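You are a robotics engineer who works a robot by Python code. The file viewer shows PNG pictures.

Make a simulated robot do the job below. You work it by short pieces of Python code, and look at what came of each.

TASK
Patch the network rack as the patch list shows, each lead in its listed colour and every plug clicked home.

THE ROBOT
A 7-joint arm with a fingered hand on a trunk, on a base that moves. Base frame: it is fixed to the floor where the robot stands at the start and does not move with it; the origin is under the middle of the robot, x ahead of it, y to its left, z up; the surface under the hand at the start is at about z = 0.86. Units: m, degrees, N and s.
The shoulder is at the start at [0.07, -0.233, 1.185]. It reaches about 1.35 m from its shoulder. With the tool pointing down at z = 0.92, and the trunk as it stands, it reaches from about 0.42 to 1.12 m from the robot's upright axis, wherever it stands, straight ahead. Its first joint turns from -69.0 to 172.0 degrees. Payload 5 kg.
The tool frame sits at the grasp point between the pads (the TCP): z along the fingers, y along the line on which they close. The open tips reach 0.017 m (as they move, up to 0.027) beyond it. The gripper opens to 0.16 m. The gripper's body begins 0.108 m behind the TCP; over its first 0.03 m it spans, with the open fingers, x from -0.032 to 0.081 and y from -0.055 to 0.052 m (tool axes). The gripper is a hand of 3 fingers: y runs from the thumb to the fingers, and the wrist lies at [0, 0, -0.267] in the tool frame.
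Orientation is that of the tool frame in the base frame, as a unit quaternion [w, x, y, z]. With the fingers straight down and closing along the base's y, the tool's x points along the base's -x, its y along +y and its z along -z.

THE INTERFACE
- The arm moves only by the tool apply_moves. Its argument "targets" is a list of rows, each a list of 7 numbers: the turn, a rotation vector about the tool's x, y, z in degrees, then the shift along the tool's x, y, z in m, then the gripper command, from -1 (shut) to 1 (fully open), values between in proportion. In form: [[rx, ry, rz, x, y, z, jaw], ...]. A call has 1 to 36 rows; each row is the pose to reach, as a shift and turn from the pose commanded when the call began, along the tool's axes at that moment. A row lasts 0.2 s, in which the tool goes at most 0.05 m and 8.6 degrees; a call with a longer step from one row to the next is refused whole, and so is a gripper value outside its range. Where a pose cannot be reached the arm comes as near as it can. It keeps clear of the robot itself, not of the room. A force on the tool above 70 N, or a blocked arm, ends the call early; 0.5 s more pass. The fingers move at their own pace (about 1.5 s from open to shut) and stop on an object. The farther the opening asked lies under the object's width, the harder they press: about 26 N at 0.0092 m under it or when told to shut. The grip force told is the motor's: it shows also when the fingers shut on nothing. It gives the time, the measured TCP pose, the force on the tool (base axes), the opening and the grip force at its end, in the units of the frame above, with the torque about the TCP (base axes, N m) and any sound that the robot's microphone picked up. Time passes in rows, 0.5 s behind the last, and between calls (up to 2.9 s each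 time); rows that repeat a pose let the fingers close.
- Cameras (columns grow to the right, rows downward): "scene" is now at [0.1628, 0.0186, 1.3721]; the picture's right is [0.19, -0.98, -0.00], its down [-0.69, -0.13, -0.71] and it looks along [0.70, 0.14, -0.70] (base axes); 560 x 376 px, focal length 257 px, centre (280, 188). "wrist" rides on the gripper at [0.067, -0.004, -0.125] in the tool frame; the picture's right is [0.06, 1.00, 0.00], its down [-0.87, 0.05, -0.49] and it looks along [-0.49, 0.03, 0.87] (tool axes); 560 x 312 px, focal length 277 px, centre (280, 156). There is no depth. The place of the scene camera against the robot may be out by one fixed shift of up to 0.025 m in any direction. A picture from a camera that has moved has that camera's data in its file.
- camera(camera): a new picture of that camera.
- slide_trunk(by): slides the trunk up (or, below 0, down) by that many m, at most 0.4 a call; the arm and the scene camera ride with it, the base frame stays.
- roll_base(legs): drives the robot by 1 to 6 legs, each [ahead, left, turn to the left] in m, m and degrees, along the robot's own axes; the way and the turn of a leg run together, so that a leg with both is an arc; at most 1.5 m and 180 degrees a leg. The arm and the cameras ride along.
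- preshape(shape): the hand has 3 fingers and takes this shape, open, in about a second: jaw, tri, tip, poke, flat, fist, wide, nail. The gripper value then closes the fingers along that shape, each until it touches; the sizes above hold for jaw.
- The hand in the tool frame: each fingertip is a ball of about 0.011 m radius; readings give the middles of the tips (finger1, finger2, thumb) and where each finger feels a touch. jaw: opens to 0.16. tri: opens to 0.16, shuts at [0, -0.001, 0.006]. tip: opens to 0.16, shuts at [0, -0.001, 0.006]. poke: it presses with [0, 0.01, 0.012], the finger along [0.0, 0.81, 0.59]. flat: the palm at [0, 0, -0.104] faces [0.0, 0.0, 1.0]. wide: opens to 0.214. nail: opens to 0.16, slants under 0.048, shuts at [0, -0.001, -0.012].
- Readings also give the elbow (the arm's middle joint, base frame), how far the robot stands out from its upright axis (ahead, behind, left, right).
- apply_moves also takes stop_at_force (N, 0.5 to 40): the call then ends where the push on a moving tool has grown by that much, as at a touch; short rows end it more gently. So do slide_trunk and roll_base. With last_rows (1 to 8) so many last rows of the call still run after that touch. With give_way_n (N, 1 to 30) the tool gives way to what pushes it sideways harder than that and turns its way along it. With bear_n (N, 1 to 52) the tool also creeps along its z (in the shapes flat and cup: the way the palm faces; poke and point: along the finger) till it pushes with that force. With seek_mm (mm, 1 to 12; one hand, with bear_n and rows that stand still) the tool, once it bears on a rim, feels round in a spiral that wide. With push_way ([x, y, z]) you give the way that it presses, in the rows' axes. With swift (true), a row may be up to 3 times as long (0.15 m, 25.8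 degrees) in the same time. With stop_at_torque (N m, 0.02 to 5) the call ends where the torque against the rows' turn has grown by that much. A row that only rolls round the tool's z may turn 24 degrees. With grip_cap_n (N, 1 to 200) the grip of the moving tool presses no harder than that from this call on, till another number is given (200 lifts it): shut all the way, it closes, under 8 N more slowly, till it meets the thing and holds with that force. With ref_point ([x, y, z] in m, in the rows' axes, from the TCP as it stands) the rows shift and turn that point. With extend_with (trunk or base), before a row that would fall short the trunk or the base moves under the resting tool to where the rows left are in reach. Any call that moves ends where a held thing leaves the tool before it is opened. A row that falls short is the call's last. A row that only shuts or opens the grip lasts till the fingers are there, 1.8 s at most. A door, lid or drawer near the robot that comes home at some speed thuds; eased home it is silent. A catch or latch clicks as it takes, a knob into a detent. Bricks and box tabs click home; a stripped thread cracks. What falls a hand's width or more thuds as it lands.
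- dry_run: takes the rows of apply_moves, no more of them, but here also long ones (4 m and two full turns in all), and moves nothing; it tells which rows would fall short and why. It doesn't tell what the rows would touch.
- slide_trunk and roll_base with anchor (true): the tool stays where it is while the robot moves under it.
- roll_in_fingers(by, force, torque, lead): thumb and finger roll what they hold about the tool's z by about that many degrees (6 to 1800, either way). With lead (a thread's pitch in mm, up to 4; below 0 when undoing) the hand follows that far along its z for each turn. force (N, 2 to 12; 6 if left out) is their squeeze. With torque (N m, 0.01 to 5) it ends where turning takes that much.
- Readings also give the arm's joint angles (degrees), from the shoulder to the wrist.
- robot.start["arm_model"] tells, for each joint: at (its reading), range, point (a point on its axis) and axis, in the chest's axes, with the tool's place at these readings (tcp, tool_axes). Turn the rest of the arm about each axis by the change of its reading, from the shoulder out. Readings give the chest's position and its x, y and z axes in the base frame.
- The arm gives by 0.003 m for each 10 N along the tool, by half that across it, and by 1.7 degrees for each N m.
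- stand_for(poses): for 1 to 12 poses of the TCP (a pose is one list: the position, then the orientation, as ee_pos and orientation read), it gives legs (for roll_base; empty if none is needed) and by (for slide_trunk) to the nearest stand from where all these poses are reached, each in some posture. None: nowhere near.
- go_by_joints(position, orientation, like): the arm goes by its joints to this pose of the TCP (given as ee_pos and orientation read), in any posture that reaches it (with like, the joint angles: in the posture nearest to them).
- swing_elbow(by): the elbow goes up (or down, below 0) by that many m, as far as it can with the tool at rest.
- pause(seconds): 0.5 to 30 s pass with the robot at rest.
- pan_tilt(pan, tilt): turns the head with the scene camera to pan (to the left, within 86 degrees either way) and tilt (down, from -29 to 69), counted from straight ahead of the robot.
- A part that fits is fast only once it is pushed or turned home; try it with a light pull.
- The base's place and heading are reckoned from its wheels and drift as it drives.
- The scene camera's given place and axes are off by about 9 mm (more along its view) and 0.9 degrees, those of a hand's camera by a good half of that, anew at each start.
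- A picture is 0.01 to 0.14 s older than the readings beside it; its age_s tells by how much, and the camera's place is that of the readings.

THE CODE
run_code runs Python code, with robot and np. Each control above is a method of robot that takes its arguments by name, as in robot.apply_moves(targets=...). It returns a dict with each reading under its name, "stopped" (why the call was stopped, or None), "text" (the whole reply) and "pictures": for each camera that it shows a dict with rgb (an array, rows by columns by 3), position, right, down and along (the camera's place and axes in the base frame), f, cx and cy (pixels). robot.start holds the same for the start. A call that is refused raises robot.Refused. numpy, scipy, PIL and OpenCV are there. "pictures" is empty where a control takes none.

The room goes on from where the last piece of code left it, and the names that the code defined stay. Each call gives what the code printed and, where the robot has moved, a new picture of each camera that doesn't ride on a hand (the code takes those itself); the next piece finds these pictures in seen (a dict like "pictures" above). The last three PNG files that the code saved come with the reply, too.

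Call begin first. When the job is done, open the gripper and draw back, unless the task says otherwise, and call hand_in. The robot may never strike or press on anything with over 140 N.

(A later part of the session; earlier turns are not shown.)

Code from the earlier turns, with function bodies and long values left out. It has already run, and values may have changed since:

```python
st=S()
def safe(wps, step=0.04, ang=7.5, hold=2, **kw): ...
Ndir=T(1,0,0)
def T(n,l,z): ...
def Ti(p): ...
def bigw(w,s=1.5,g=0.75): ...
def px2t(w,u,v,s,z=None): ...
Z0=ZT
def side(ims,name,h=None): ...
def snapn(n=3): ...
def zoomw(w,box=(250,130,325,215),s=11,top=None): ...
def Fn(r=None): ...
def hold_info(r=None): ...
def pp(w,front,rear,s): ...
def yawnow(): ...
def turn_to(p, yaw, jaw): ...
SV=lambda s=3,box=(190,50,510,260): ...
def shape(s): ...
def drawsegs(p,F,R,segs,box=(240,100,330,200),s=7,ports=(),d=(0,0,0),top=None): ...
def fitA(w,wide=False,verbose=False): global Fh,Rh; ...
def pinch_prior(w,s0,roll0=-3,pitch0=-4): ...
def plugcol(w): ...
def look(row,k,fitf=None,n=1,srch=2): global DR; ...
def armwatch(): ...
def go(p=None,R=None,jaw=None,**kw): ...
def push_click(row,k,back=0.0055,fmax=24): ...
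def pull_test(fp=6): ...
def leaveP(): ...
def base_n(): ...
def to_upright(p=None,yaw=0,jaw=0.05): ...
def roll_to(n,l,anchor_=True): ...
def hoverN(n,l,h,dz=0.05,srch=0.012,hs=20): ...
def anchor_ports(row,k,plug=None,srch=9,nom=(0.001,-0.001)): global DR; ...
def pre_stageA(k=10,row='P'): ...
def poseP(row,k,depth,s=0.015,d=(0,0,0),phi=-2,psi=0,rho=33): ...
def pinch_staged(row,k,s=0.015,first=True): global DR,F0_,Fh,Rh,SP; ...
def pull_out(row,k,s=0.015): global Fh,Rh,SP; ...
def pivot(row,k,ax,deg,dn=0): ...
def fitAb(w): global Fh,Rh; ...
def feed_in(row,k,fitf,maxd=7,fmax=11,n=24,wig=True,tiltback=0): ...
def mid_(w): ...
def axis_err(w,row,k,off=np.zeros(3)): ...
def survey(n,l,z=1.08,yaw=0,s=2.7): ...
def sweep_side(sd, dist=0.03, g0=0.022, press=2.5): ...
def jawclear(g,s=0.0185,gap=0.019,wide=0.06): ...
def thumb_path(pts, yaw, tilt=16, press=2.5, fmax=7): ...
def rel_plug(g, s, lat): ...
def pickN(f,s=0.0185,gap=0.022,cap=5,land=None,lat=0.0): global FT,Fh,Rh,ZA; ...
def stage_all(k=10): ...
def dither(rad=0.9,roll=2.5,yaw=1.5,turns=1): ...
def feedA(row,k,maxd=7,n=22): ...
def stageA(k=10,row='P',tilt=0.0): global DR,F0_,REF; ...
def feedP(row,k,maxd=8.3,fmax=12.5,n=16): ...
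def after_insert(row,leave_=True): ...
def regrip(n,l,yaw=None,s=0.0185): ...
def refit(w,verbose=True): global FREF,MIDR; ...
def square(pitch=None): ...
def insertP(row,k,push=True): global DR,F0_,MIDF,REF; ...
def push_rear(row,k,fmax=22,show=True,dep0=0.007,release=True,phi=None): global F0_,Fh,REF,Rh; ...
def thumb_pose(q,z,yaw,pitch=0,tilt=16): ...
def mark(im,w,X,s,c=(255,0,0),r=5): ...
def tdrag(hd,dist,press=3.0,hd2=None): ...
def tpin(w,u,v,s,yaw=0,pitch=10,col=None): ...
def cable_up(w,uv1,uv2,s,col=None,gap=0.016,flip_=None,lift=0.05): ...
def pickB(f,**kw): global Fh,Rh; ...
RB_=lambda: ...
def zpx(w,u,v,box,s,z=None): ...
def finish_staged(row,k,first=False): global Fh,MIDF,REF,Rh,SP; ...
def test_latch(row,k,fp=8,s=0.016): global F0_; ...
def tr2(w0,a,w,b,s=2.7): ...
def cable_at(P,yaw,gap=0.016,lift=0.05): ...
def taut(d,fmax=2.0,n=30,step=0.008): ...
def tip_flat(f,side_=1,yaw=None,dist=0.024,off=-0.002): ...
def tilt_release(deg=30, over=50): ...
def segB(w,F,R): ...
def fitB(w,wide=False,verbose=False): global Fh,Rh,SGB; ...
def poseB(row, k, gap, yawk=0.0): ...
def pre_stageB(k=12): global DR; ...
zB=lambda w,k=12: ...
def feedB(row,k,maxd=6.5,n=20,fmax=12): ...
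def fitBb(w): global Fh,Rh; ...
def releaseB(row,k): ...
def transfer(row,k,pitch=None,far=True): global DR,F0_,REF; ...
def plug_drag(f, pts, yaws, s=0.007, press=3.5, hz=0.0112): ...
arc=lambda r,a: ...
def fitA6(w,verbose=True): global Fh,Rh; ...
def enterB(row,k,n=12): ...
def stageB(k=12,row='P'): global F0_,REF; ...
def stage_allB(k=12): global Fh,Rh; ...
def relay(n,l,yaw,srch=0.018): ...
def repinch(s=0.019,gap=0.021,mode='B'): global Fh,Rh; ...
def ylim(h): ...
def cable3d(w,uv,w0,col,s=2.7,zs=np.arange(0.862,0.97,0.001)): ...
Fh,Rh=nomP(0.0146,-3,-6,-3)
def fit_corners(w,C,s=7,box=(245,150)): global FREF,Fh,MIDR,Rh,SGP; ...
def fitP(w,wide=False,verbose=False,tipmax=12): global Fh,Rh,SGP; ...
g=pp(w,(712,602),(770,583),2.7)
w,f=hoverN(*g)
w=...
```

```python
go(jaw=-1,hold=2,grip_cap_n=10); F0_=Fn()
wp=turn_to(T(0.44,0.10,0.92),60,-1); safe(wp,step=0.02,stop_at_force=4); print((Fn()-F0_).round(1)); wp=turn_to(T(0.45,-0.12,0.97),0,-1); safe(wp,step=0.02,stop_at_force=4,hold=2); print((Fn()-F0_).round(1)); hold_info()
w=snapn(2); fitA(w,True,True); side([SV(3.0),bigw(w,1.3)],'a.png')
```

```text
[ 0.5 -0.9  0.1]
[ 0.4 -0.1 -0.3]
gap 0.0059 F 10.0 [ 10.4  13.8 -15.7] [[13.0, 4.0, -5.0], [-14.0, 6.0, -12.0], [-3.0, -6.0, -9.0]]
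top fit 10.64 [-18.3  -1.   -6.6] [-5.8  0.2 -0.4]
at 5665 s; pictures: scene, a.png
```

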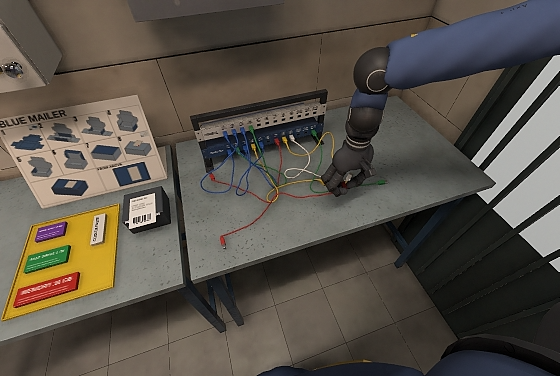

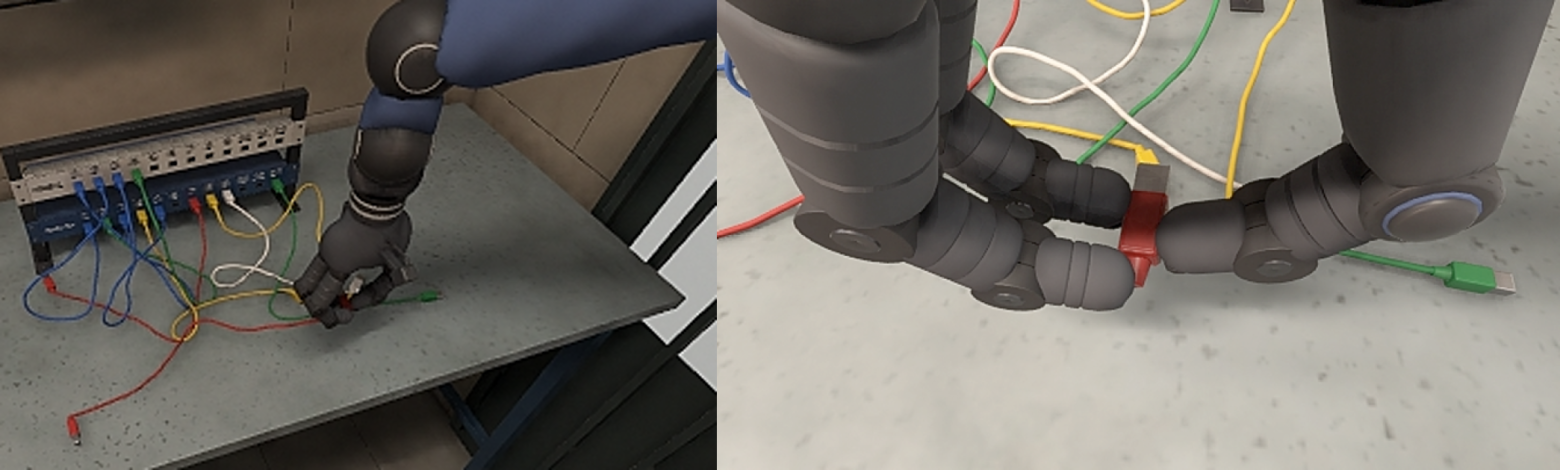

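```python
w=stage_all(10)
```

```text
anchor [2.2 0.3 0.2] [ 1.1 78.4]
top fit 6.98 [-18.2  -1.   -6.5] [-5.1 -0.6 -0.9]
approach [12.2, -1.4, 2.7] [1.8, -0.4, -1.1] [1.9, -0.5, -1.1] [1.4, -0.6, -0.5] [1.4, -0.6, -0.4] [1.6, 0.3, -0.2] [1.6, 0.3, -0.1] [1.6, 0.4, -0.2] [1.1 1.3 0.2]
-0.4(0.2,-0.4)F[0.2, 0.1, 0.3] 0.7(0.4,-0.6)F[-2.4, -0.2, -0.4] 0.8(0.5,-0.4)F[-4.7, 0.6, -0.3] -0.2(0.5,0.2)F[-7.8, 0.5, 0.3] rim
top fit 6.96 [-15.9  -0.6  -6.5] [-6.5 -0.2 -0.6]
approach [9.0, -1.0, 2.8] [2.5, -0.2, 0.5] [-0.1  0.  -0.2]
-2.1(0.4,1.1)F[0.2, 0.5, -0.5] -0.5(0.2,0.8)F[-0.9, 0.6, -0.2] -0.2(-0.1,1.0)F[-2.3, 1.3, -1.3] 0.3(-0.5,1.8)F[-4.0, 0.5, -1.0] 0.4(-0.4,1.9)F[-4.2, 0.4, -1.0] 0.0(-0.8,2.1)F[-7.8, 0.2, 0.2] rim
gap 0.0056 F 10.2 [ 12.1  13.8 -15.7] [[12.0, 3.0, -5.0], [-14.0, 6.0, -11.0], [-2.0, -8.0, -11.0]]
Traceback (most recent call last):
  File "code469", line 1, in <module>
    w=stage_all(10)
  File "code293", line 3, in stage_all
    if dep<4.8: side(ims+[bigw(w,1.5)],'a.png'); raise RuntimeError('not staged')
                                                 ^^^^^^^^^^^^^^^^^^^^^^^^^^^^^^^^
RuntimeError: not staged
at 5692 s; pictures: scene, a.png
```

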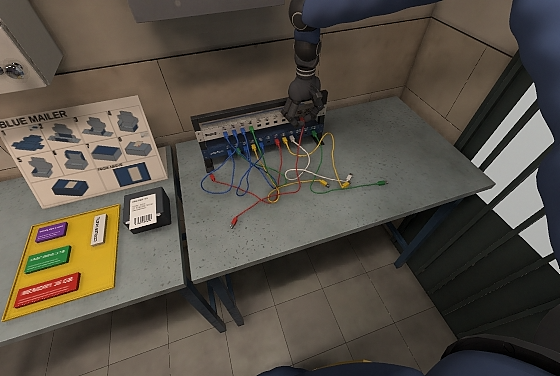

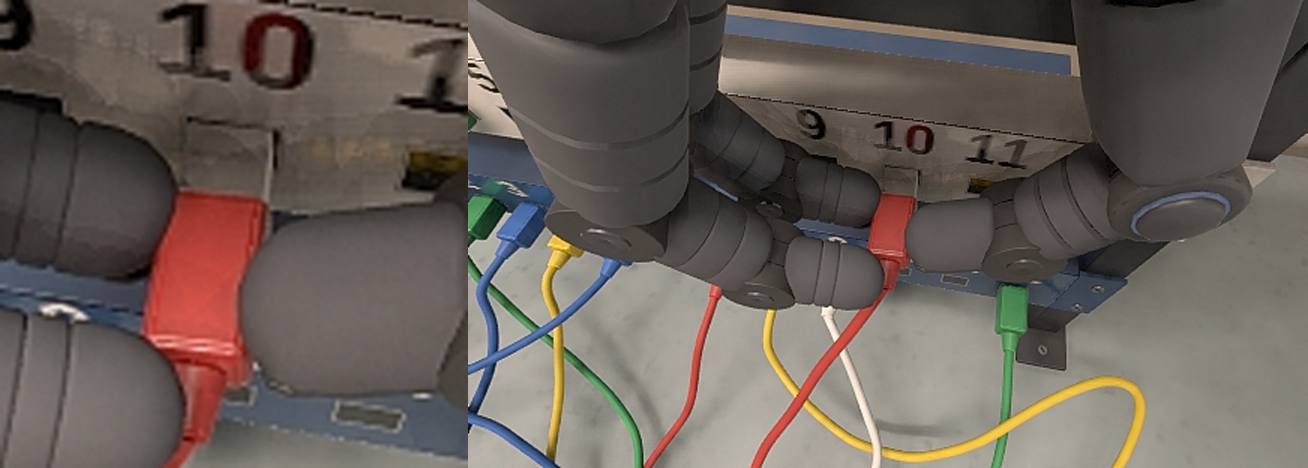

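```python
go(st.p-Ndir*0.02,hold=3); hold_info(); w=snapn(3); fitA(w,True,True); a=drawsegs(w,Fh,Rh,SEG_A if 'SEG_A' in globals() else [],box=(240,90,340,220),s=5,top=200); fitA6(w); side([a,zoomw(w,(240,90,340,220),5,150)],'a.png')
```

```text
gap 0.0056 F 9.6 [ 12.1  13.8 -15.7] [[11.0, 3.0, -5.0], [-14.0, 6.0, -13.0], [-2.0, -8.0, -8.0]]
top fit 8.02 [-16.3  -0.5  -7.1] [-5.5  3.2 -0.8]
top fit6 8.40 [-16.2  -0.9  -7.4] [-6.2  3.9 -6.6]
at 5692 s; pictures: scene, a.png
```

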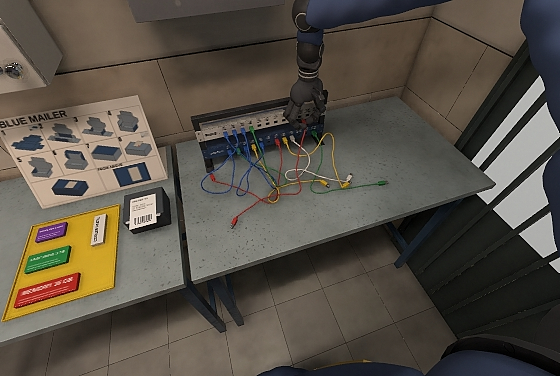

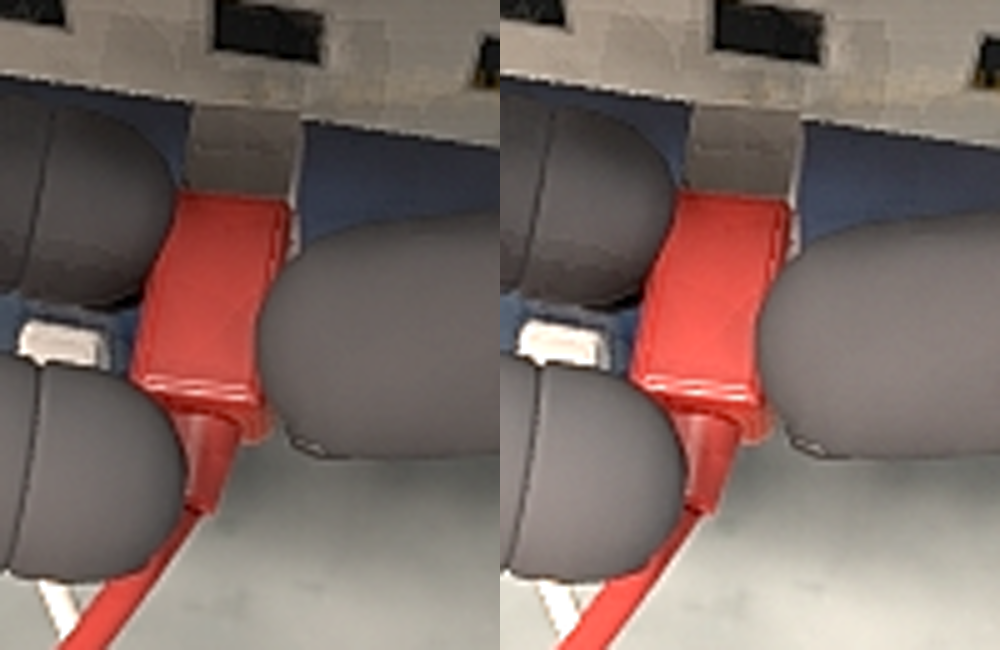

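```python
go(st.p-Ndir*0.06,hold=0); safe(turn_to(T(0.46,-0.02,1.0),-30,-1),step=0.025); w,f=relay(0.445,-0.02,-30); print(f)
```

```text
flat (0.4343, 0.0015, -48.2, 975.1, 0) side (0.4334, 0.0016, -50.2, 1317.5, 90)
(0.4334, 0.0016, -50.2, 1317.5, 90)
at 5707 s; pictures: scene, a.png
```

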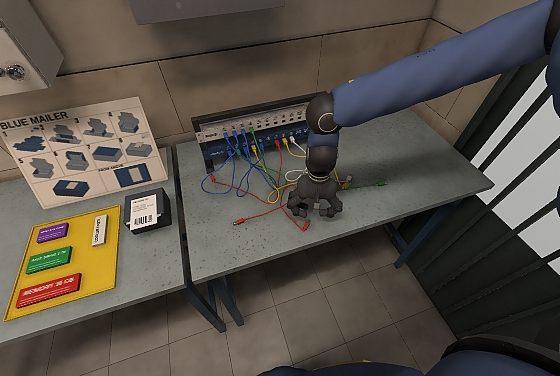

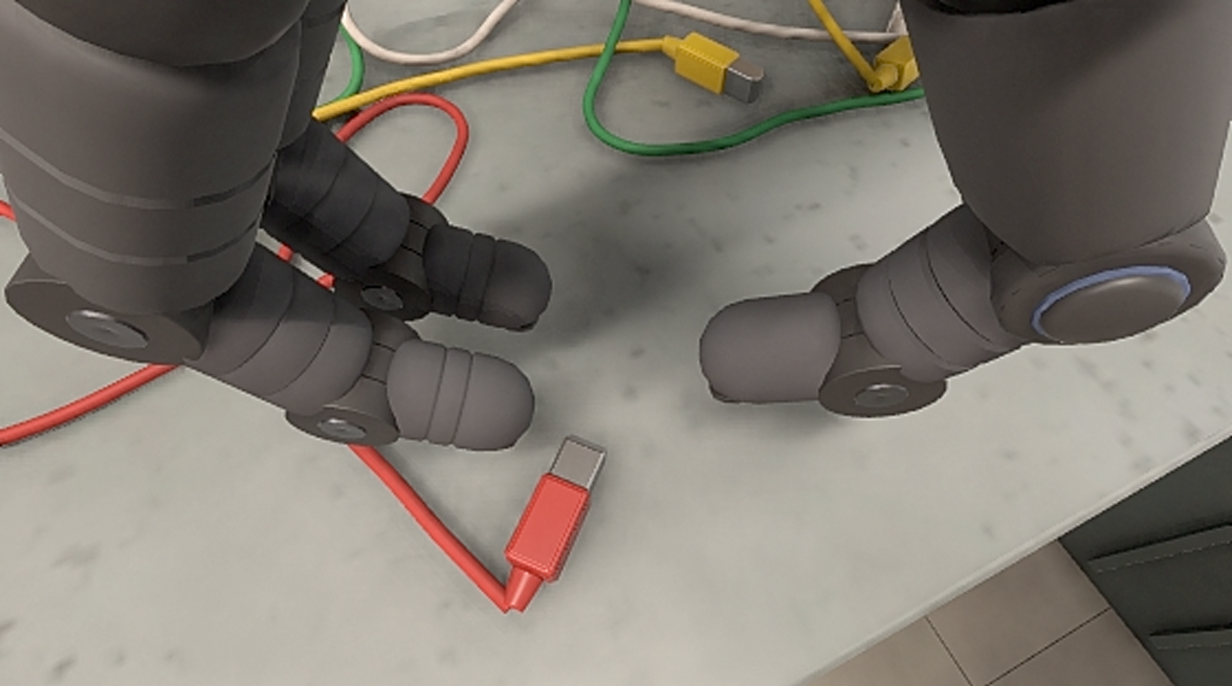

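```python
go(st.p+[0,0,0.05],hold=0); w=survey(0.48,0.08,1.02,0)
```

```text
elbow [ 0.39 -0.3   1.54]
at 5710 s; pictures: scene, a.png
```

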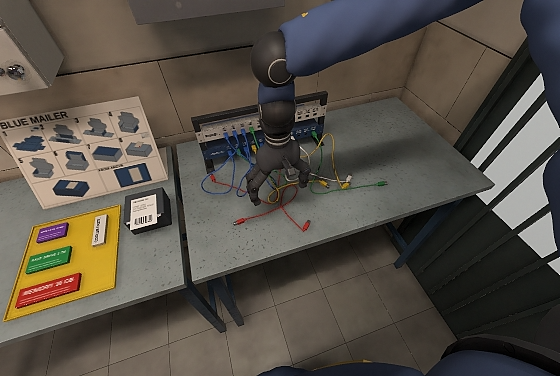

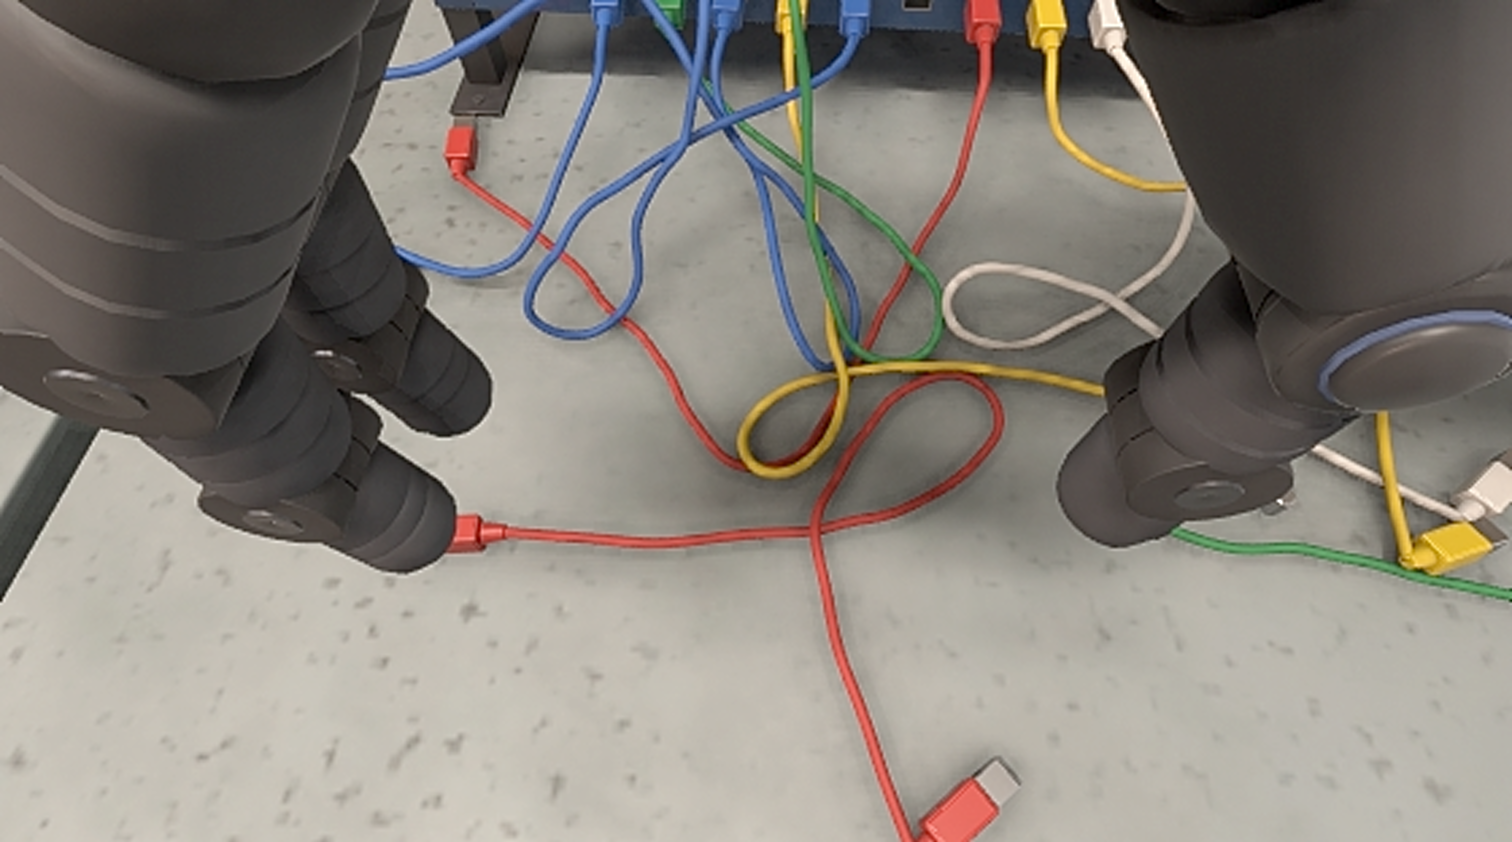

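```python
g=pp(w,(425,533),(478,530),2.7); print(g)
w,f=hoverN(*g); print(f); side([bigw(w,2.0)],'a.png')
```

```text
(np.float64(0.5156), np.float64(0.2176), np.float64(96.5))
flat (0.5127, 0.2163, 97.1, 839.3, 0) side (0.5132, 0.2156, 96.1, 870.1, 90)
(0.5132, 0.2156, 96.1, 870.1, 90)
at 5714 s; pictures: scene, a.png
```

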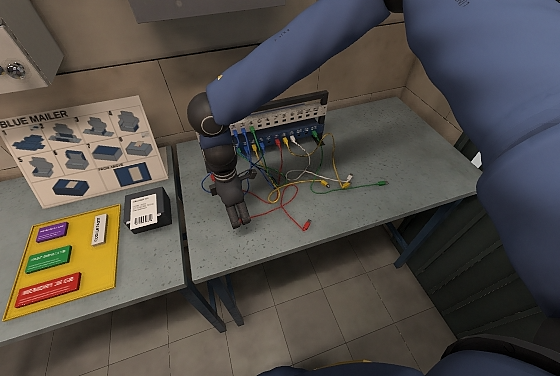

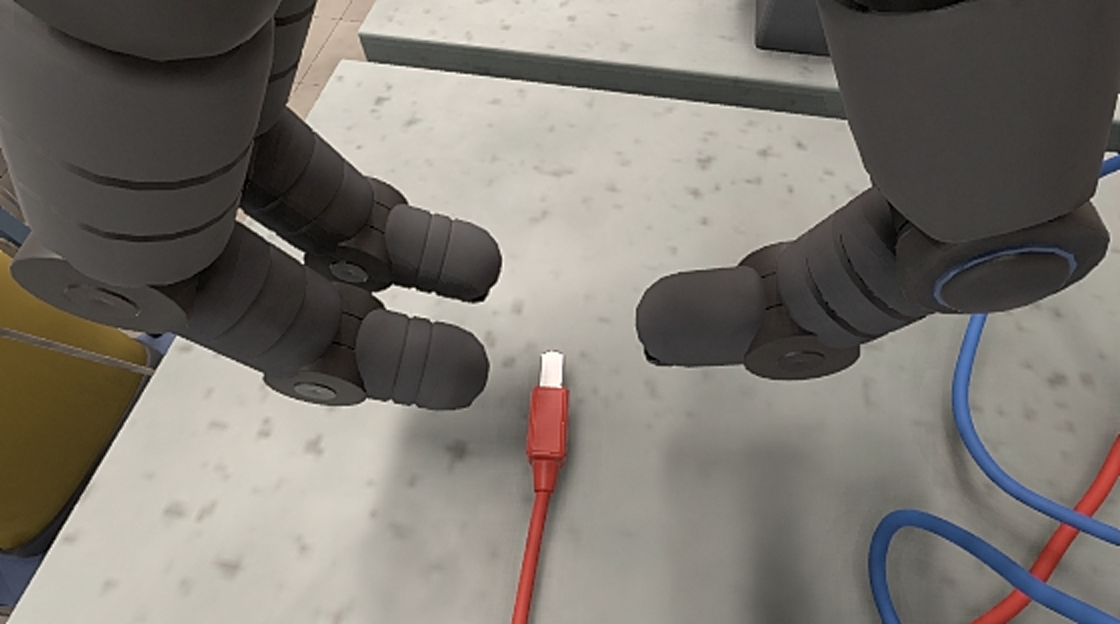

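```python
w=pickB((*f[:4],90),s=0.019)
```

```text
corr [-2.5 -3.   0. ] (0.5133, 0.2153, 95.5, 1034.0, 90)
down z 0.8591 [-0.7 -0.9  3.2] gap 0.0223 F 0.0 [ 21.6  22.1 -23.3] [[16.0, 18.0, -0.0], [-15.0, 18.0, -1.0], [0.0, -24.0, -2.0]]
gap 0.006 F 4.4 [ 10.6  12.8 -17.3] [[12.0, 7.0, -7.0], [-14.0, 7.0, -9.0], [-1.0, -9.0, -12.0]]
gap 0.0055 F 5.2 [ 11.9  13.3 -17.3] [[9.0, 4.0, -11.0], [-14.0, 4.0, -12.0], [-1.0, -6.0, -13.0]]
side fit 14.20 [-20.4  -3.2  -7.3] [ 2.5 -6.1  0.8]
at 5727 s; pictures: scene, a.png
```

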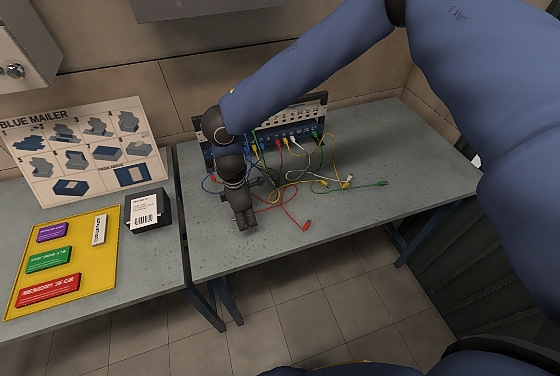

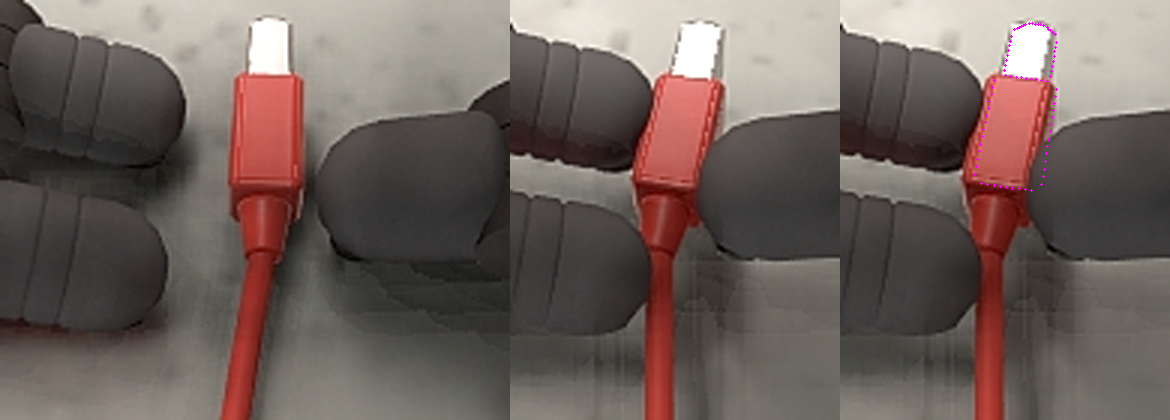

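```python
w=stage_allB()
```

```text
side fit 14.99 [-20.5  -2.9  -7.1] [ 2.8 -6.9  2.7]
[ 0.22 -0.43  1.28] 0.119
gap 0.005 F 8.0 [ 11.4  12.5 -16.6] [[11.0, 4.0, -10.0], [-14.0, 4.0, -12.0], [-3.0, -7.0, -10.0]]
side fit 14.63 [-19.9  -3.2  -8.4] [-0.8 -6.4  2.1]
side fit 13.07 [-19.8  -3.2  -8.3] [ 0.2 -6.7  2.4]
[ 0.909  -0.5553  1.3765] (np.float64(1.3582758894937048), np.float64(28.603008535173203)) (array([0.0273, 0.002 , 0.0006]), array([ 0.5561, -0.5807,  0.1588]))
approach 14.6(-1.6,0.1) 9.6(-1.4,-1.0) 7.8(-1.5,-0.2) [ 1.7 -2.3  0.6]
side fit 10.10 [-20.3  -3.4  -8.4] [  0.4 -10.2   1. ]
weak fit [0.08 2.24] 0
weak fit [0.33 3.51] 0
weak fit [0.29 3.49] 0
weak fit [0.2  1.86] 0
weak fit [0.09 3.69] 0
weak fit [0.21 3.63] 0
weak fit [0.27 3.57] 0
weak fit [0.33 3.97] 0
approach 7.1(1.8,1.5) 4.1(-0.1,-1.0) 3.0(-2.0,0.0) 1.5(1.4,-0.3) 1.8(1.1,0.3) 2.0(0.6,0.2) 2.9(-0.7,0.0) 4.2(-0.7,2.1) 1.9(1.1,0.2) [ 0.3 -3.6 -1.3]
enter -1.6(-0.4,-0.4)F[0.1, -0.3, -0.4] -1.1(-0.3,-0.5)F[-0.2, -0.8, -0.8]
weak fit [0.17 2.08] 0
weak fit [0.35 2.36] 0
weak fit [0.22 1.6 ] 0
weak fit [0.19 1.4 ] 0
weak fit [0.05 1.1 ] 0
weak fit [0.04 4.55] 0
weak fit [0.08 2.98] 0
weak fit [0.06 1.99] 0
0.5(0.8,-0.8)F[-0.2, -0.7, -0.8] 1.5(1.7,-0.5)F[-1.2, -0.6, -1.9] 2.5(1.7,-0.6)F[-2.4, -0.1, -0.7] 2.4(1.4,-0.5)F[-6.6, -0.2, -1.4] d 3.5(1.9,0.8)F[-5.7, -0.5, -0.8] d 5.8(1.6,0.6)F[-3.8, -1.0, -0.8] 6.1(1.9,0.9)F[-6.7, -1.3, -0.5] 7.3(2.1,0.8)F[-8.8, -1.1, -0.2] deep
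gap 0.0039 F 8.2 [ 10.7  11.4 -16.6] [[12.0, 4.0, -9.0], [-14.0, 3.0, -11.0], [-0.0, -6.0, -13.0]]
rack [ 1.6 -1.8  2.3] [ 1.4 42.1] plug 10.6 [-0.4 -0.   0.1 -1.6  0.5 -0.8]
rack [ 2.5 -2.4  3. ] [ 1.3 30.2] plug 9.3 [-0.9 -0.1  0.3  1.6  1.8 -2.4]
corr [ 1.  -0.9  0.9] depth 4.2
rack [ 2.7 -1.7  1.8] [ 1.3 29. ] plug 9.7 [-0.   0.   0.3  1.6  1.6 -2.5]
corr [-0.  -0.2  0.7] depth 4.2
gap 0.0 F 21.4 [ 11.7  -1.8 -12.5] [[11.0, 6.0, 6.0], None, [3.0, -5.0, 4.0]]
[np.float64(5.3), np.float64(-0.0), np.float64(-0.2), np.float64(0.4), np.float64(0.2)] gap 0.0 F 21.9 [ 13.   -1.8 -12.1] [[11.0, 6.0, 6.0], None, [2.0, -5.0, 4.0]]
pinch fit 0.66 [15.3 -1.3  1. ] [ 4.1 -6.2 -4.1]
at 5815 s; pictures: scene, a.png, b.png
```

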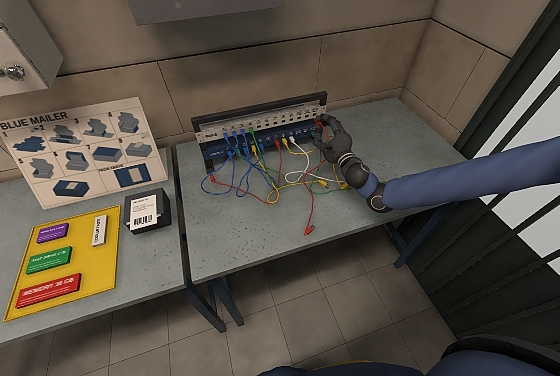

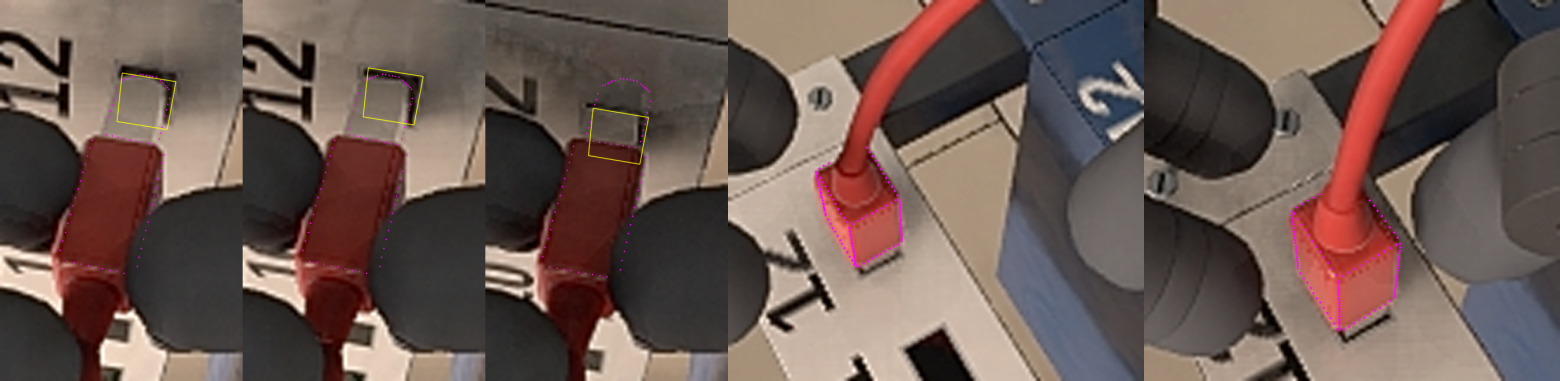

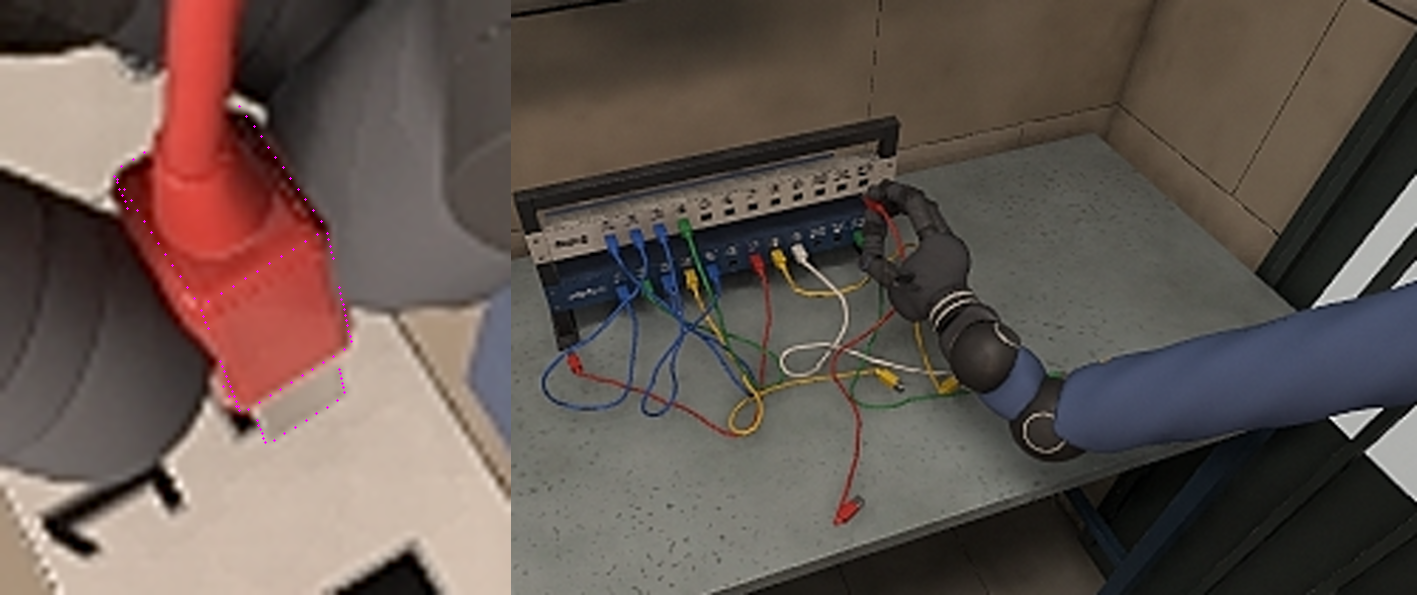

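```python
w=transfer('S',10,pitch=-6.5)
```

```text
elbow [ 0.26 -0.43  1.35] [80.5, 54.8, -143.6, 108.4, 79.5, -37.4, 93.5] arm clear 0.066
base [-0.377  0.266  0.   ] -2.27 None [ 0.69  -0.164  1.031] elbow [ 0.1  -0.34  1.35]
elbow [ 0.12 -0.32  1.38] [87.6, 37.9, -146.3, 77.9, 52.4, -43.1, 132.2] arm clear 0.108
gap 0.0 F 22.2 [ 13.   -1.8 -12.1] [[11.0, 6.0, 6.0], None, [1.0, -5.0, 4.0]]
anchor [-2.6 -2.8  3.2] [ 1.2 63. ]
pinch fit 0.73 [15.4 -1.   1.3] [ 4.7 -5.3 -4.9]
elbow [ 0.16 -0.27  1.39] [87.2, 31.9, -146.0, 77.4, 45.1, -52.9, 138.4] arm clear 0.107
elbow [ 0.17 -0.23  1.33] [81.5, 28.4, -146.9, 70.9, 45.9, -53.5, 142.0] arm clear 0.035
arm clear 0.035 [81.5, 28.4, -146.8, 71.0, 45.8, -53.5, 142.0]
gap 0.0 F 22.1 [ 13.   -1.8 -12.1] [[11.0, 6.0, 6.0], None, [1.0, -5.0, 4.0]]
at 5837 s; pictures: scene, a.png
```

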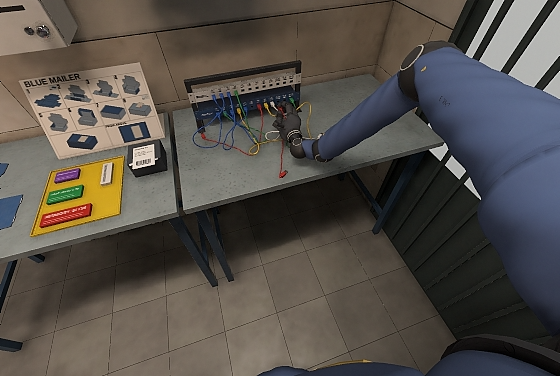

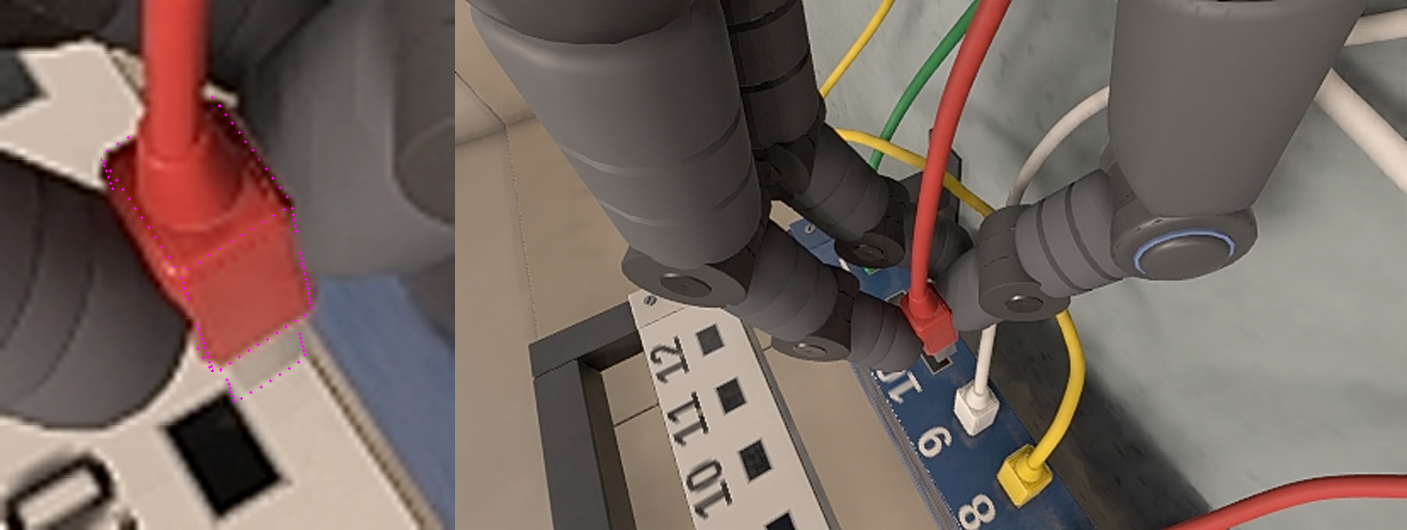

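```python
ok=insertP('S',10); print(ok)
```

```text
pinch fit 0.72 [15.4 -0.9  0.7] [ 4.5 -6.8 -3.8]
approach 39.8(2.1,3.7) 14.6(2.7,2.3) 9.3(1.2,0.8) [-0.  -8.2  1.2]
pinch fit 0.73 [15.4 -0.3  1.4] [ 6.8 -4.5 -3. ]
approach 8.8(-1.3,-0.6) 1.8(-0.0,-0.7) 3.3(0.6,-1.2) 3.8(0.4,-0.3) 3.3(0.1,-0.5) [ 2.2 -5.8  2. ]
enter -1.6(-0.7,0.2)F[-0.0, 0.3, -0.2] -0.7(-0.1,-0.1)F[0.2, 0.3, 0.5] 0.6(-0.6,0.5)F[-0.1, 0.6, 0.2] 1.4(0.1,0.0)F[-1.6, 0.3, 1.1]
-0.5(2.4,-3.3)F[-2.2, 1.1, -0.3] 0.3(2.0,-3.2)F[-5.5, 0.8, 0.5] rim
approach 6.6(4.0,1.9) 9.0(0.7,1.3) 9.5(0.0,0.5) [ 2.1 -5.7  2. ]
pinch fit 0.69 [15.1 -0.7  1.2] [ 4.7 -6.  -4. ]
approach 9.9(1.0,1.3) 4.2(0.8,-0.9) 2.2(-0.0,-1.1) 3.7(0.2,-0.0) [ 0.2 -7.4  1. ]
enter -1.5(0.4,-0.6)F[-0.2, 0.3, -0.5] -0.6(0.0,0.1)F[0.3, 0.6, 0.2] 0.8(-0.7,0.4)F[0.1, 0.7, 0.3] 2.2(-0.6,-0.7)F[0.2, 0.7, 0.1] 2.5(-0.5,-0.6)F[-0.7, 0.9, 1.4]
[elbow up: 0.027] 1.7(0.4,-3.0)F[-2.6, 1.0, 1.9] 2.4(0.4,-3.0)F[-5.7, 0.4, 2.4] d 2.4(0.8,-3.3)F[-3.7, 2.1, 0.4] 3.1(0.9,-3.0)F[-7.7, 1.2, 1.9] d 5.2(0.1,-2.0)F[-4.8, 1.0, 3.0] 6.0(-0.2,-1.6)F[-7.8, 0.1, 3.7] 6.1(0.2,-1.7)F[-9.6, 0.8, 1.7] 6.6(0.1,-1.0)F[-11.0, 0.4, 3.9] 6.7(0.3,-1.0)F[-12.9, 1.0, 3.2] force
gap 0.0 F 21.8 [ 12.7  -1.8 -10.6] [[11.0, 7.0, 7.0], None, [1.0, -5.0, 3.0]]
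rack [ 1.2 -1.6  0.8] [0.4 2. ] plug 10.0 [3.4 0.2 0.9 1.6 5.  3. ]
gap 0.0 F 14.1 [ 14.1   0.2 -10.3] [[12.0, 7.0, 8.0], None, [2.0, -4.0, 8.0]]
32.4(-1.1,0.0)[-1, 0, 0] 31.8(-0.6,-0.4)[-6, 0, 0] 30.4(0.4,-0.5)[-9, 1, 0] 30.0(0.5,-0.5)[-12, 0, -1] 27.7(-0.4,0.4)[-11, -1, 0] 27.1(-0.9,-0.1)[-11, -1, 0]['heard: snap'] 27.3(-0.6,0.2)[-13, 0, 1] 27.3(-0.4,0.2)[-14, 1, 2] 27.6(-0.1,0.2)[-17, 3, 2] 27.0(-0.2,0.5)[-21, 2, 2] snapped True
gap 0.0006 F 18.6 [14.   1.3 -9.5] [[11.0, 7.0, 7.0], None, [2.0, -3.0, 6.0]]
True
at 5903 s; pictures: scene, b.png, a.png
```

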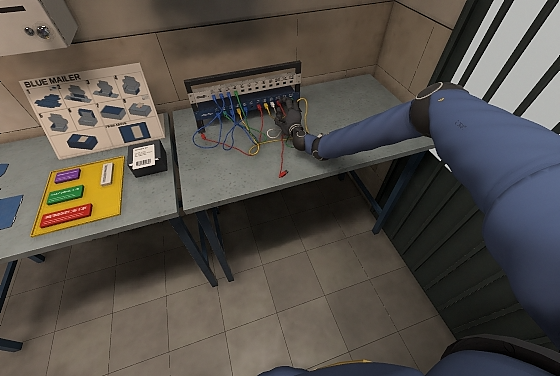

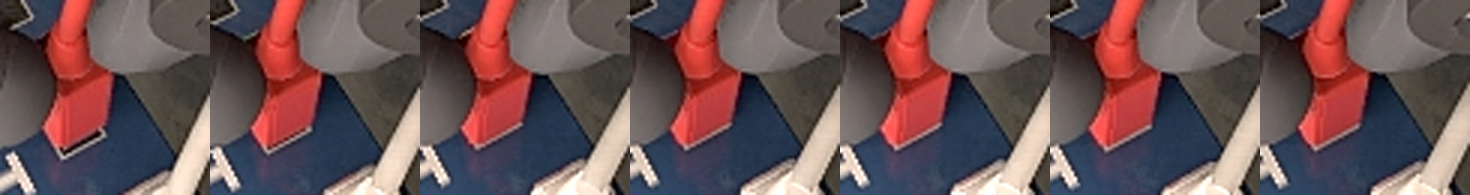

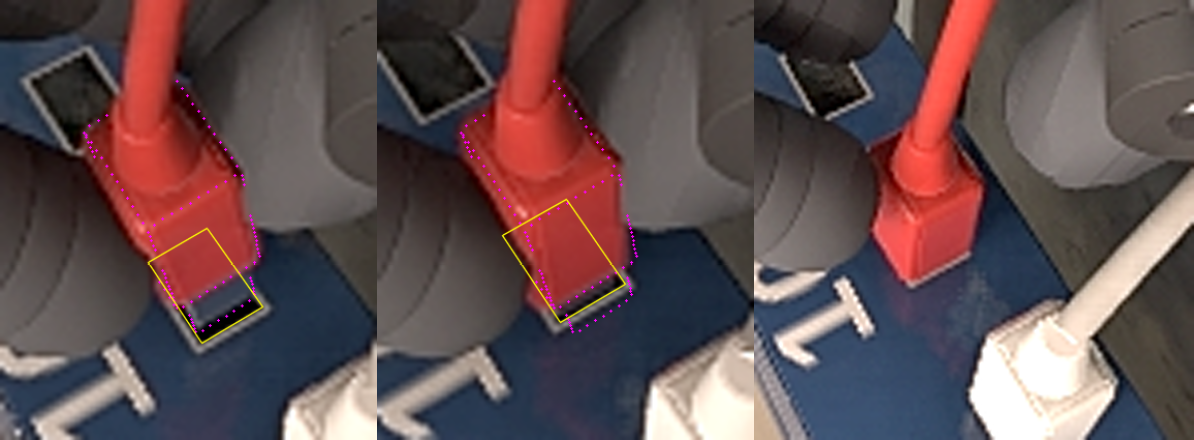

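```python
after_insert('S'); COL='yellow'; w=survey(0.50,-0.16,1.05,0)
```

```text
base [-0.118  0.265  0.   ] -1.97 None [ 0.525 -0.072  1.139] elbow [ 0.27 -0.39  1.61]
elbow [ 0.21 -0.45  1.55]
at 5928 s; pictures: scene, a.png
```

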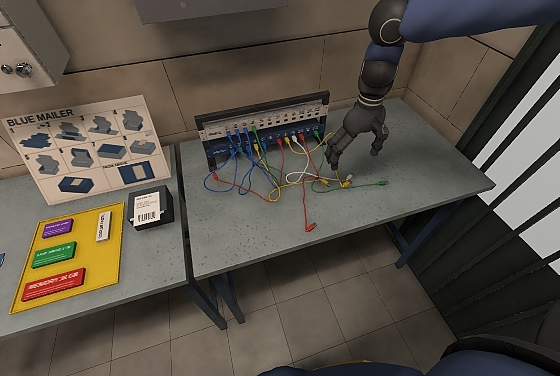

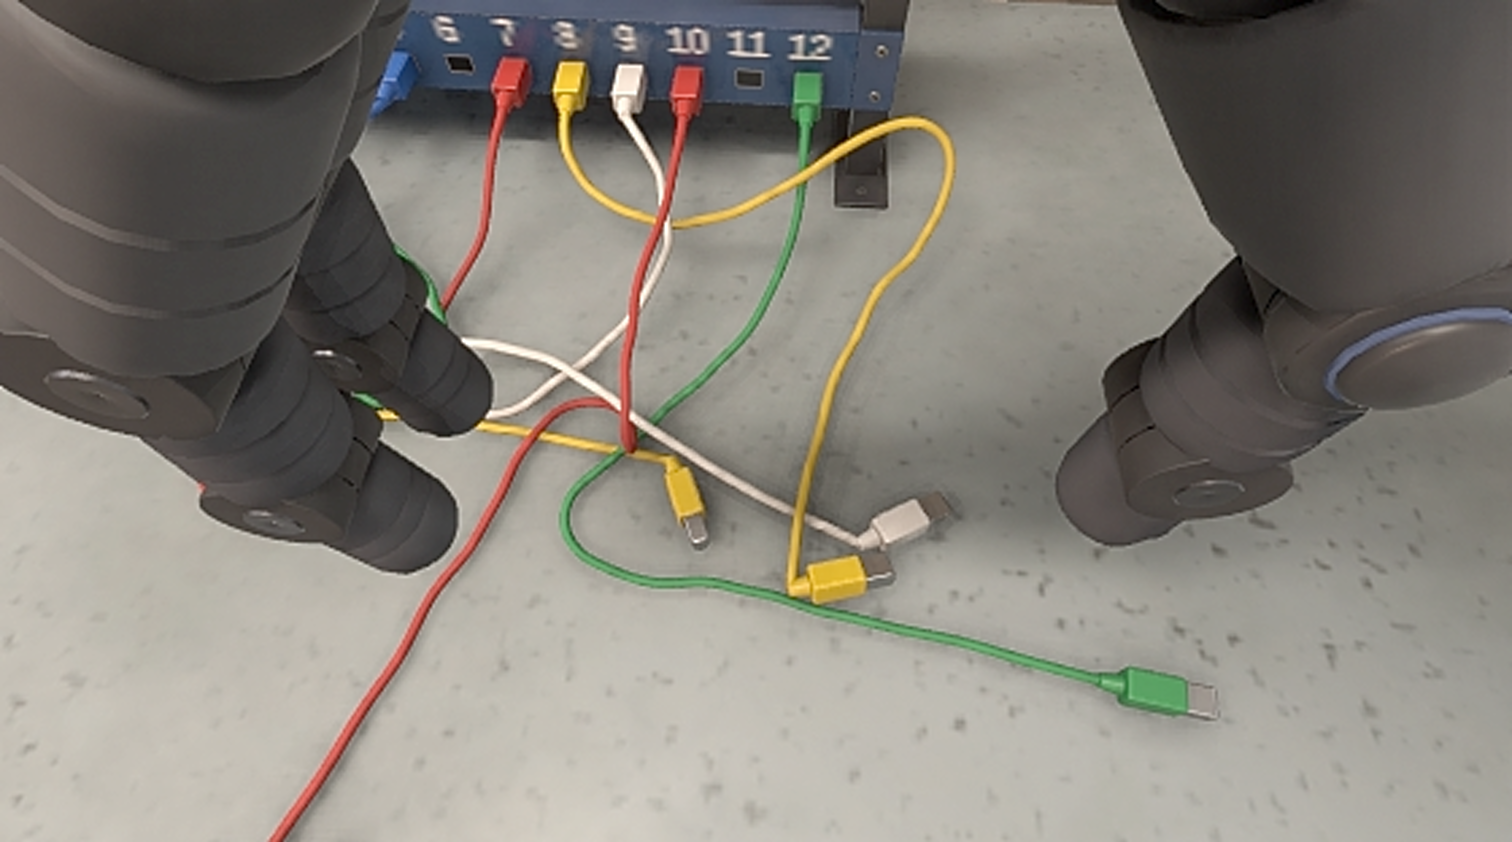

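```python
P1=px2t(w,815,450,2.7,Z0+0.004); P2=px2t(w,830,390,2.7,Z0+0.003); hd=np.degrees(np.arctan2(*(P2-P1)[[1,0]])); print(P1,P2,hd)
w=cable_at((P1*0.3+P2*0.7)[:2],hd,gap=0.02,lift=0.10)
```

```text
[ 0.5996 -0.1816  0.864 ] [ 0.6344 -0.1887  0.863 ] -11.622404226293266
z 0.858
gap 0.0199 F 0.1 [ 19.9  20.  -22.1] [[14.0, 20.0, -2.0], [-15.0, 20.0, -2.0], [0.0, -22.0, -2.0]]
gap 0.0001 F 3.9 [  6.2   6.7 -12.4] [[16.0, 7.0, -1.0], None, [-0.0, -12.0, -1.0]]
gap 0.0001 F 4.5 [  6.2   6.7 -12.4] []
at 5947 s; pictures: scene, a.png
```

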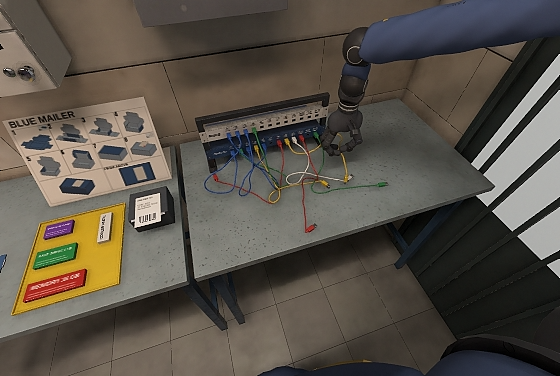

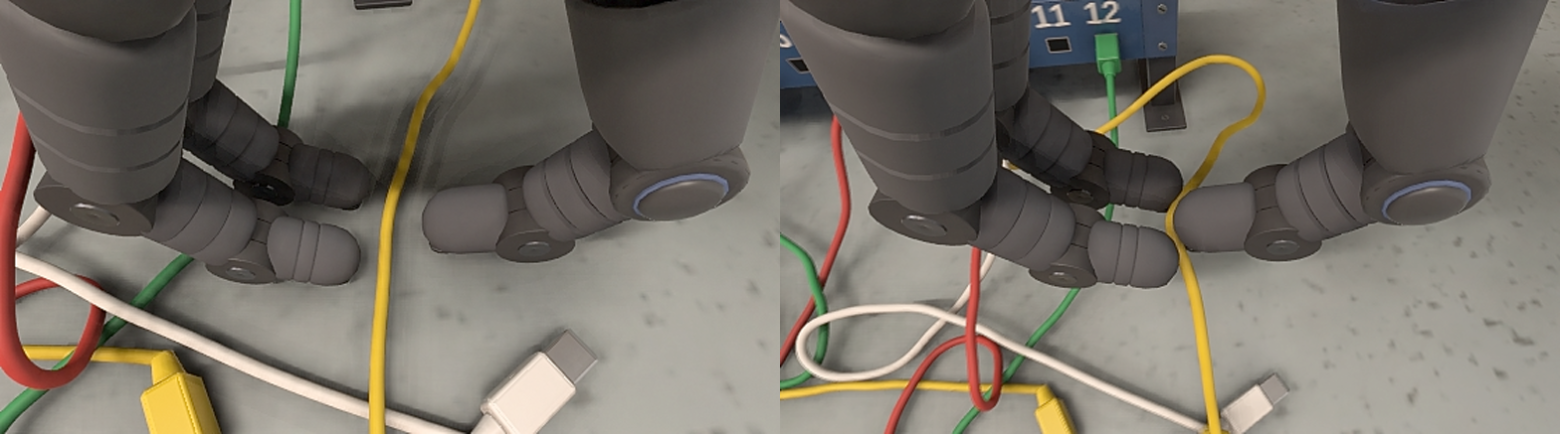

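```python
F0_=Fn(); go(st.p+[0,0,0.06],step=0.015,hold=1,stop_at_force=3); safe(turn_to(T(0.60,-0.39,1.02),70,-1),step=0.015,hold=3,stop_at_force=3); print((Fn()-F0_).round(1)); w=snapn(2); side([SV(3.0),bigw(w,1.4)],'a.png')
```

```text
Traceback (most recent call last):
  File "code480", line 1, in <module>
    F0_=Fn(); go(st.p+[0,0,0.06],step=0.015,hold=1,stop_at_force=3); safe(turn_to(T(0.60,-0.39,1.02),70,-1),step=0.015,hold=3,stop_at_force=3); print((Fn()-F0_).round(1)); w=snapn(2); side([SV(3.0),bigw(w,1.4)],'a.png')
                                                                     ~~~~^^^^^^^^^^^^^^^^^^^^^^^^^^^^^^^^^^^^^^^^^^^^^^^^^^^^^^^^^^^^^^^^^^^^^
  File "code11", line 11, in safe
    if r['stopped']: raise RuntimeError('STOPPED '+r['stopped'])
                     ^^^^^^^^^^^^^^^^^^^^^^^^^^^^^^^^^^^^^^^^^^^
RuntimeError: STOPPED stopped in row 4: the force on the tool changed by as much as was asked; the commanded pose now lies on the row's line, as far along as the tool got
at 5962 s; pictures: scene
```

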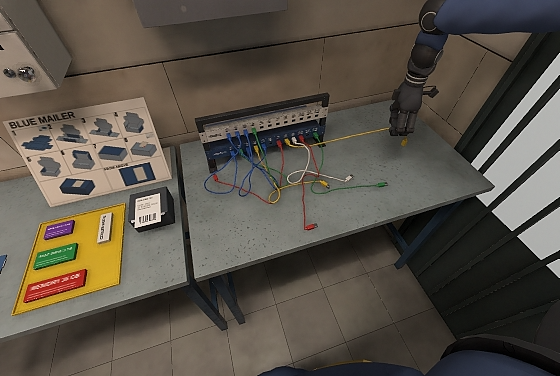

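```python
print(Ti(st.p),yawnow()); go(T(0.61,-0.35,0.97),step=0.015,hold=3); print((Fn()-F0_).round(1)); w=snapn(2); side([SV(3.0),bigw(w,1.4)],'a.png')
```

```text
[ 0.5992 -0.3866  1.0198] 69.87767443397934
[ 0.4  0.1 -1. ]
at 5965 s; pictures: scene, a.png
```

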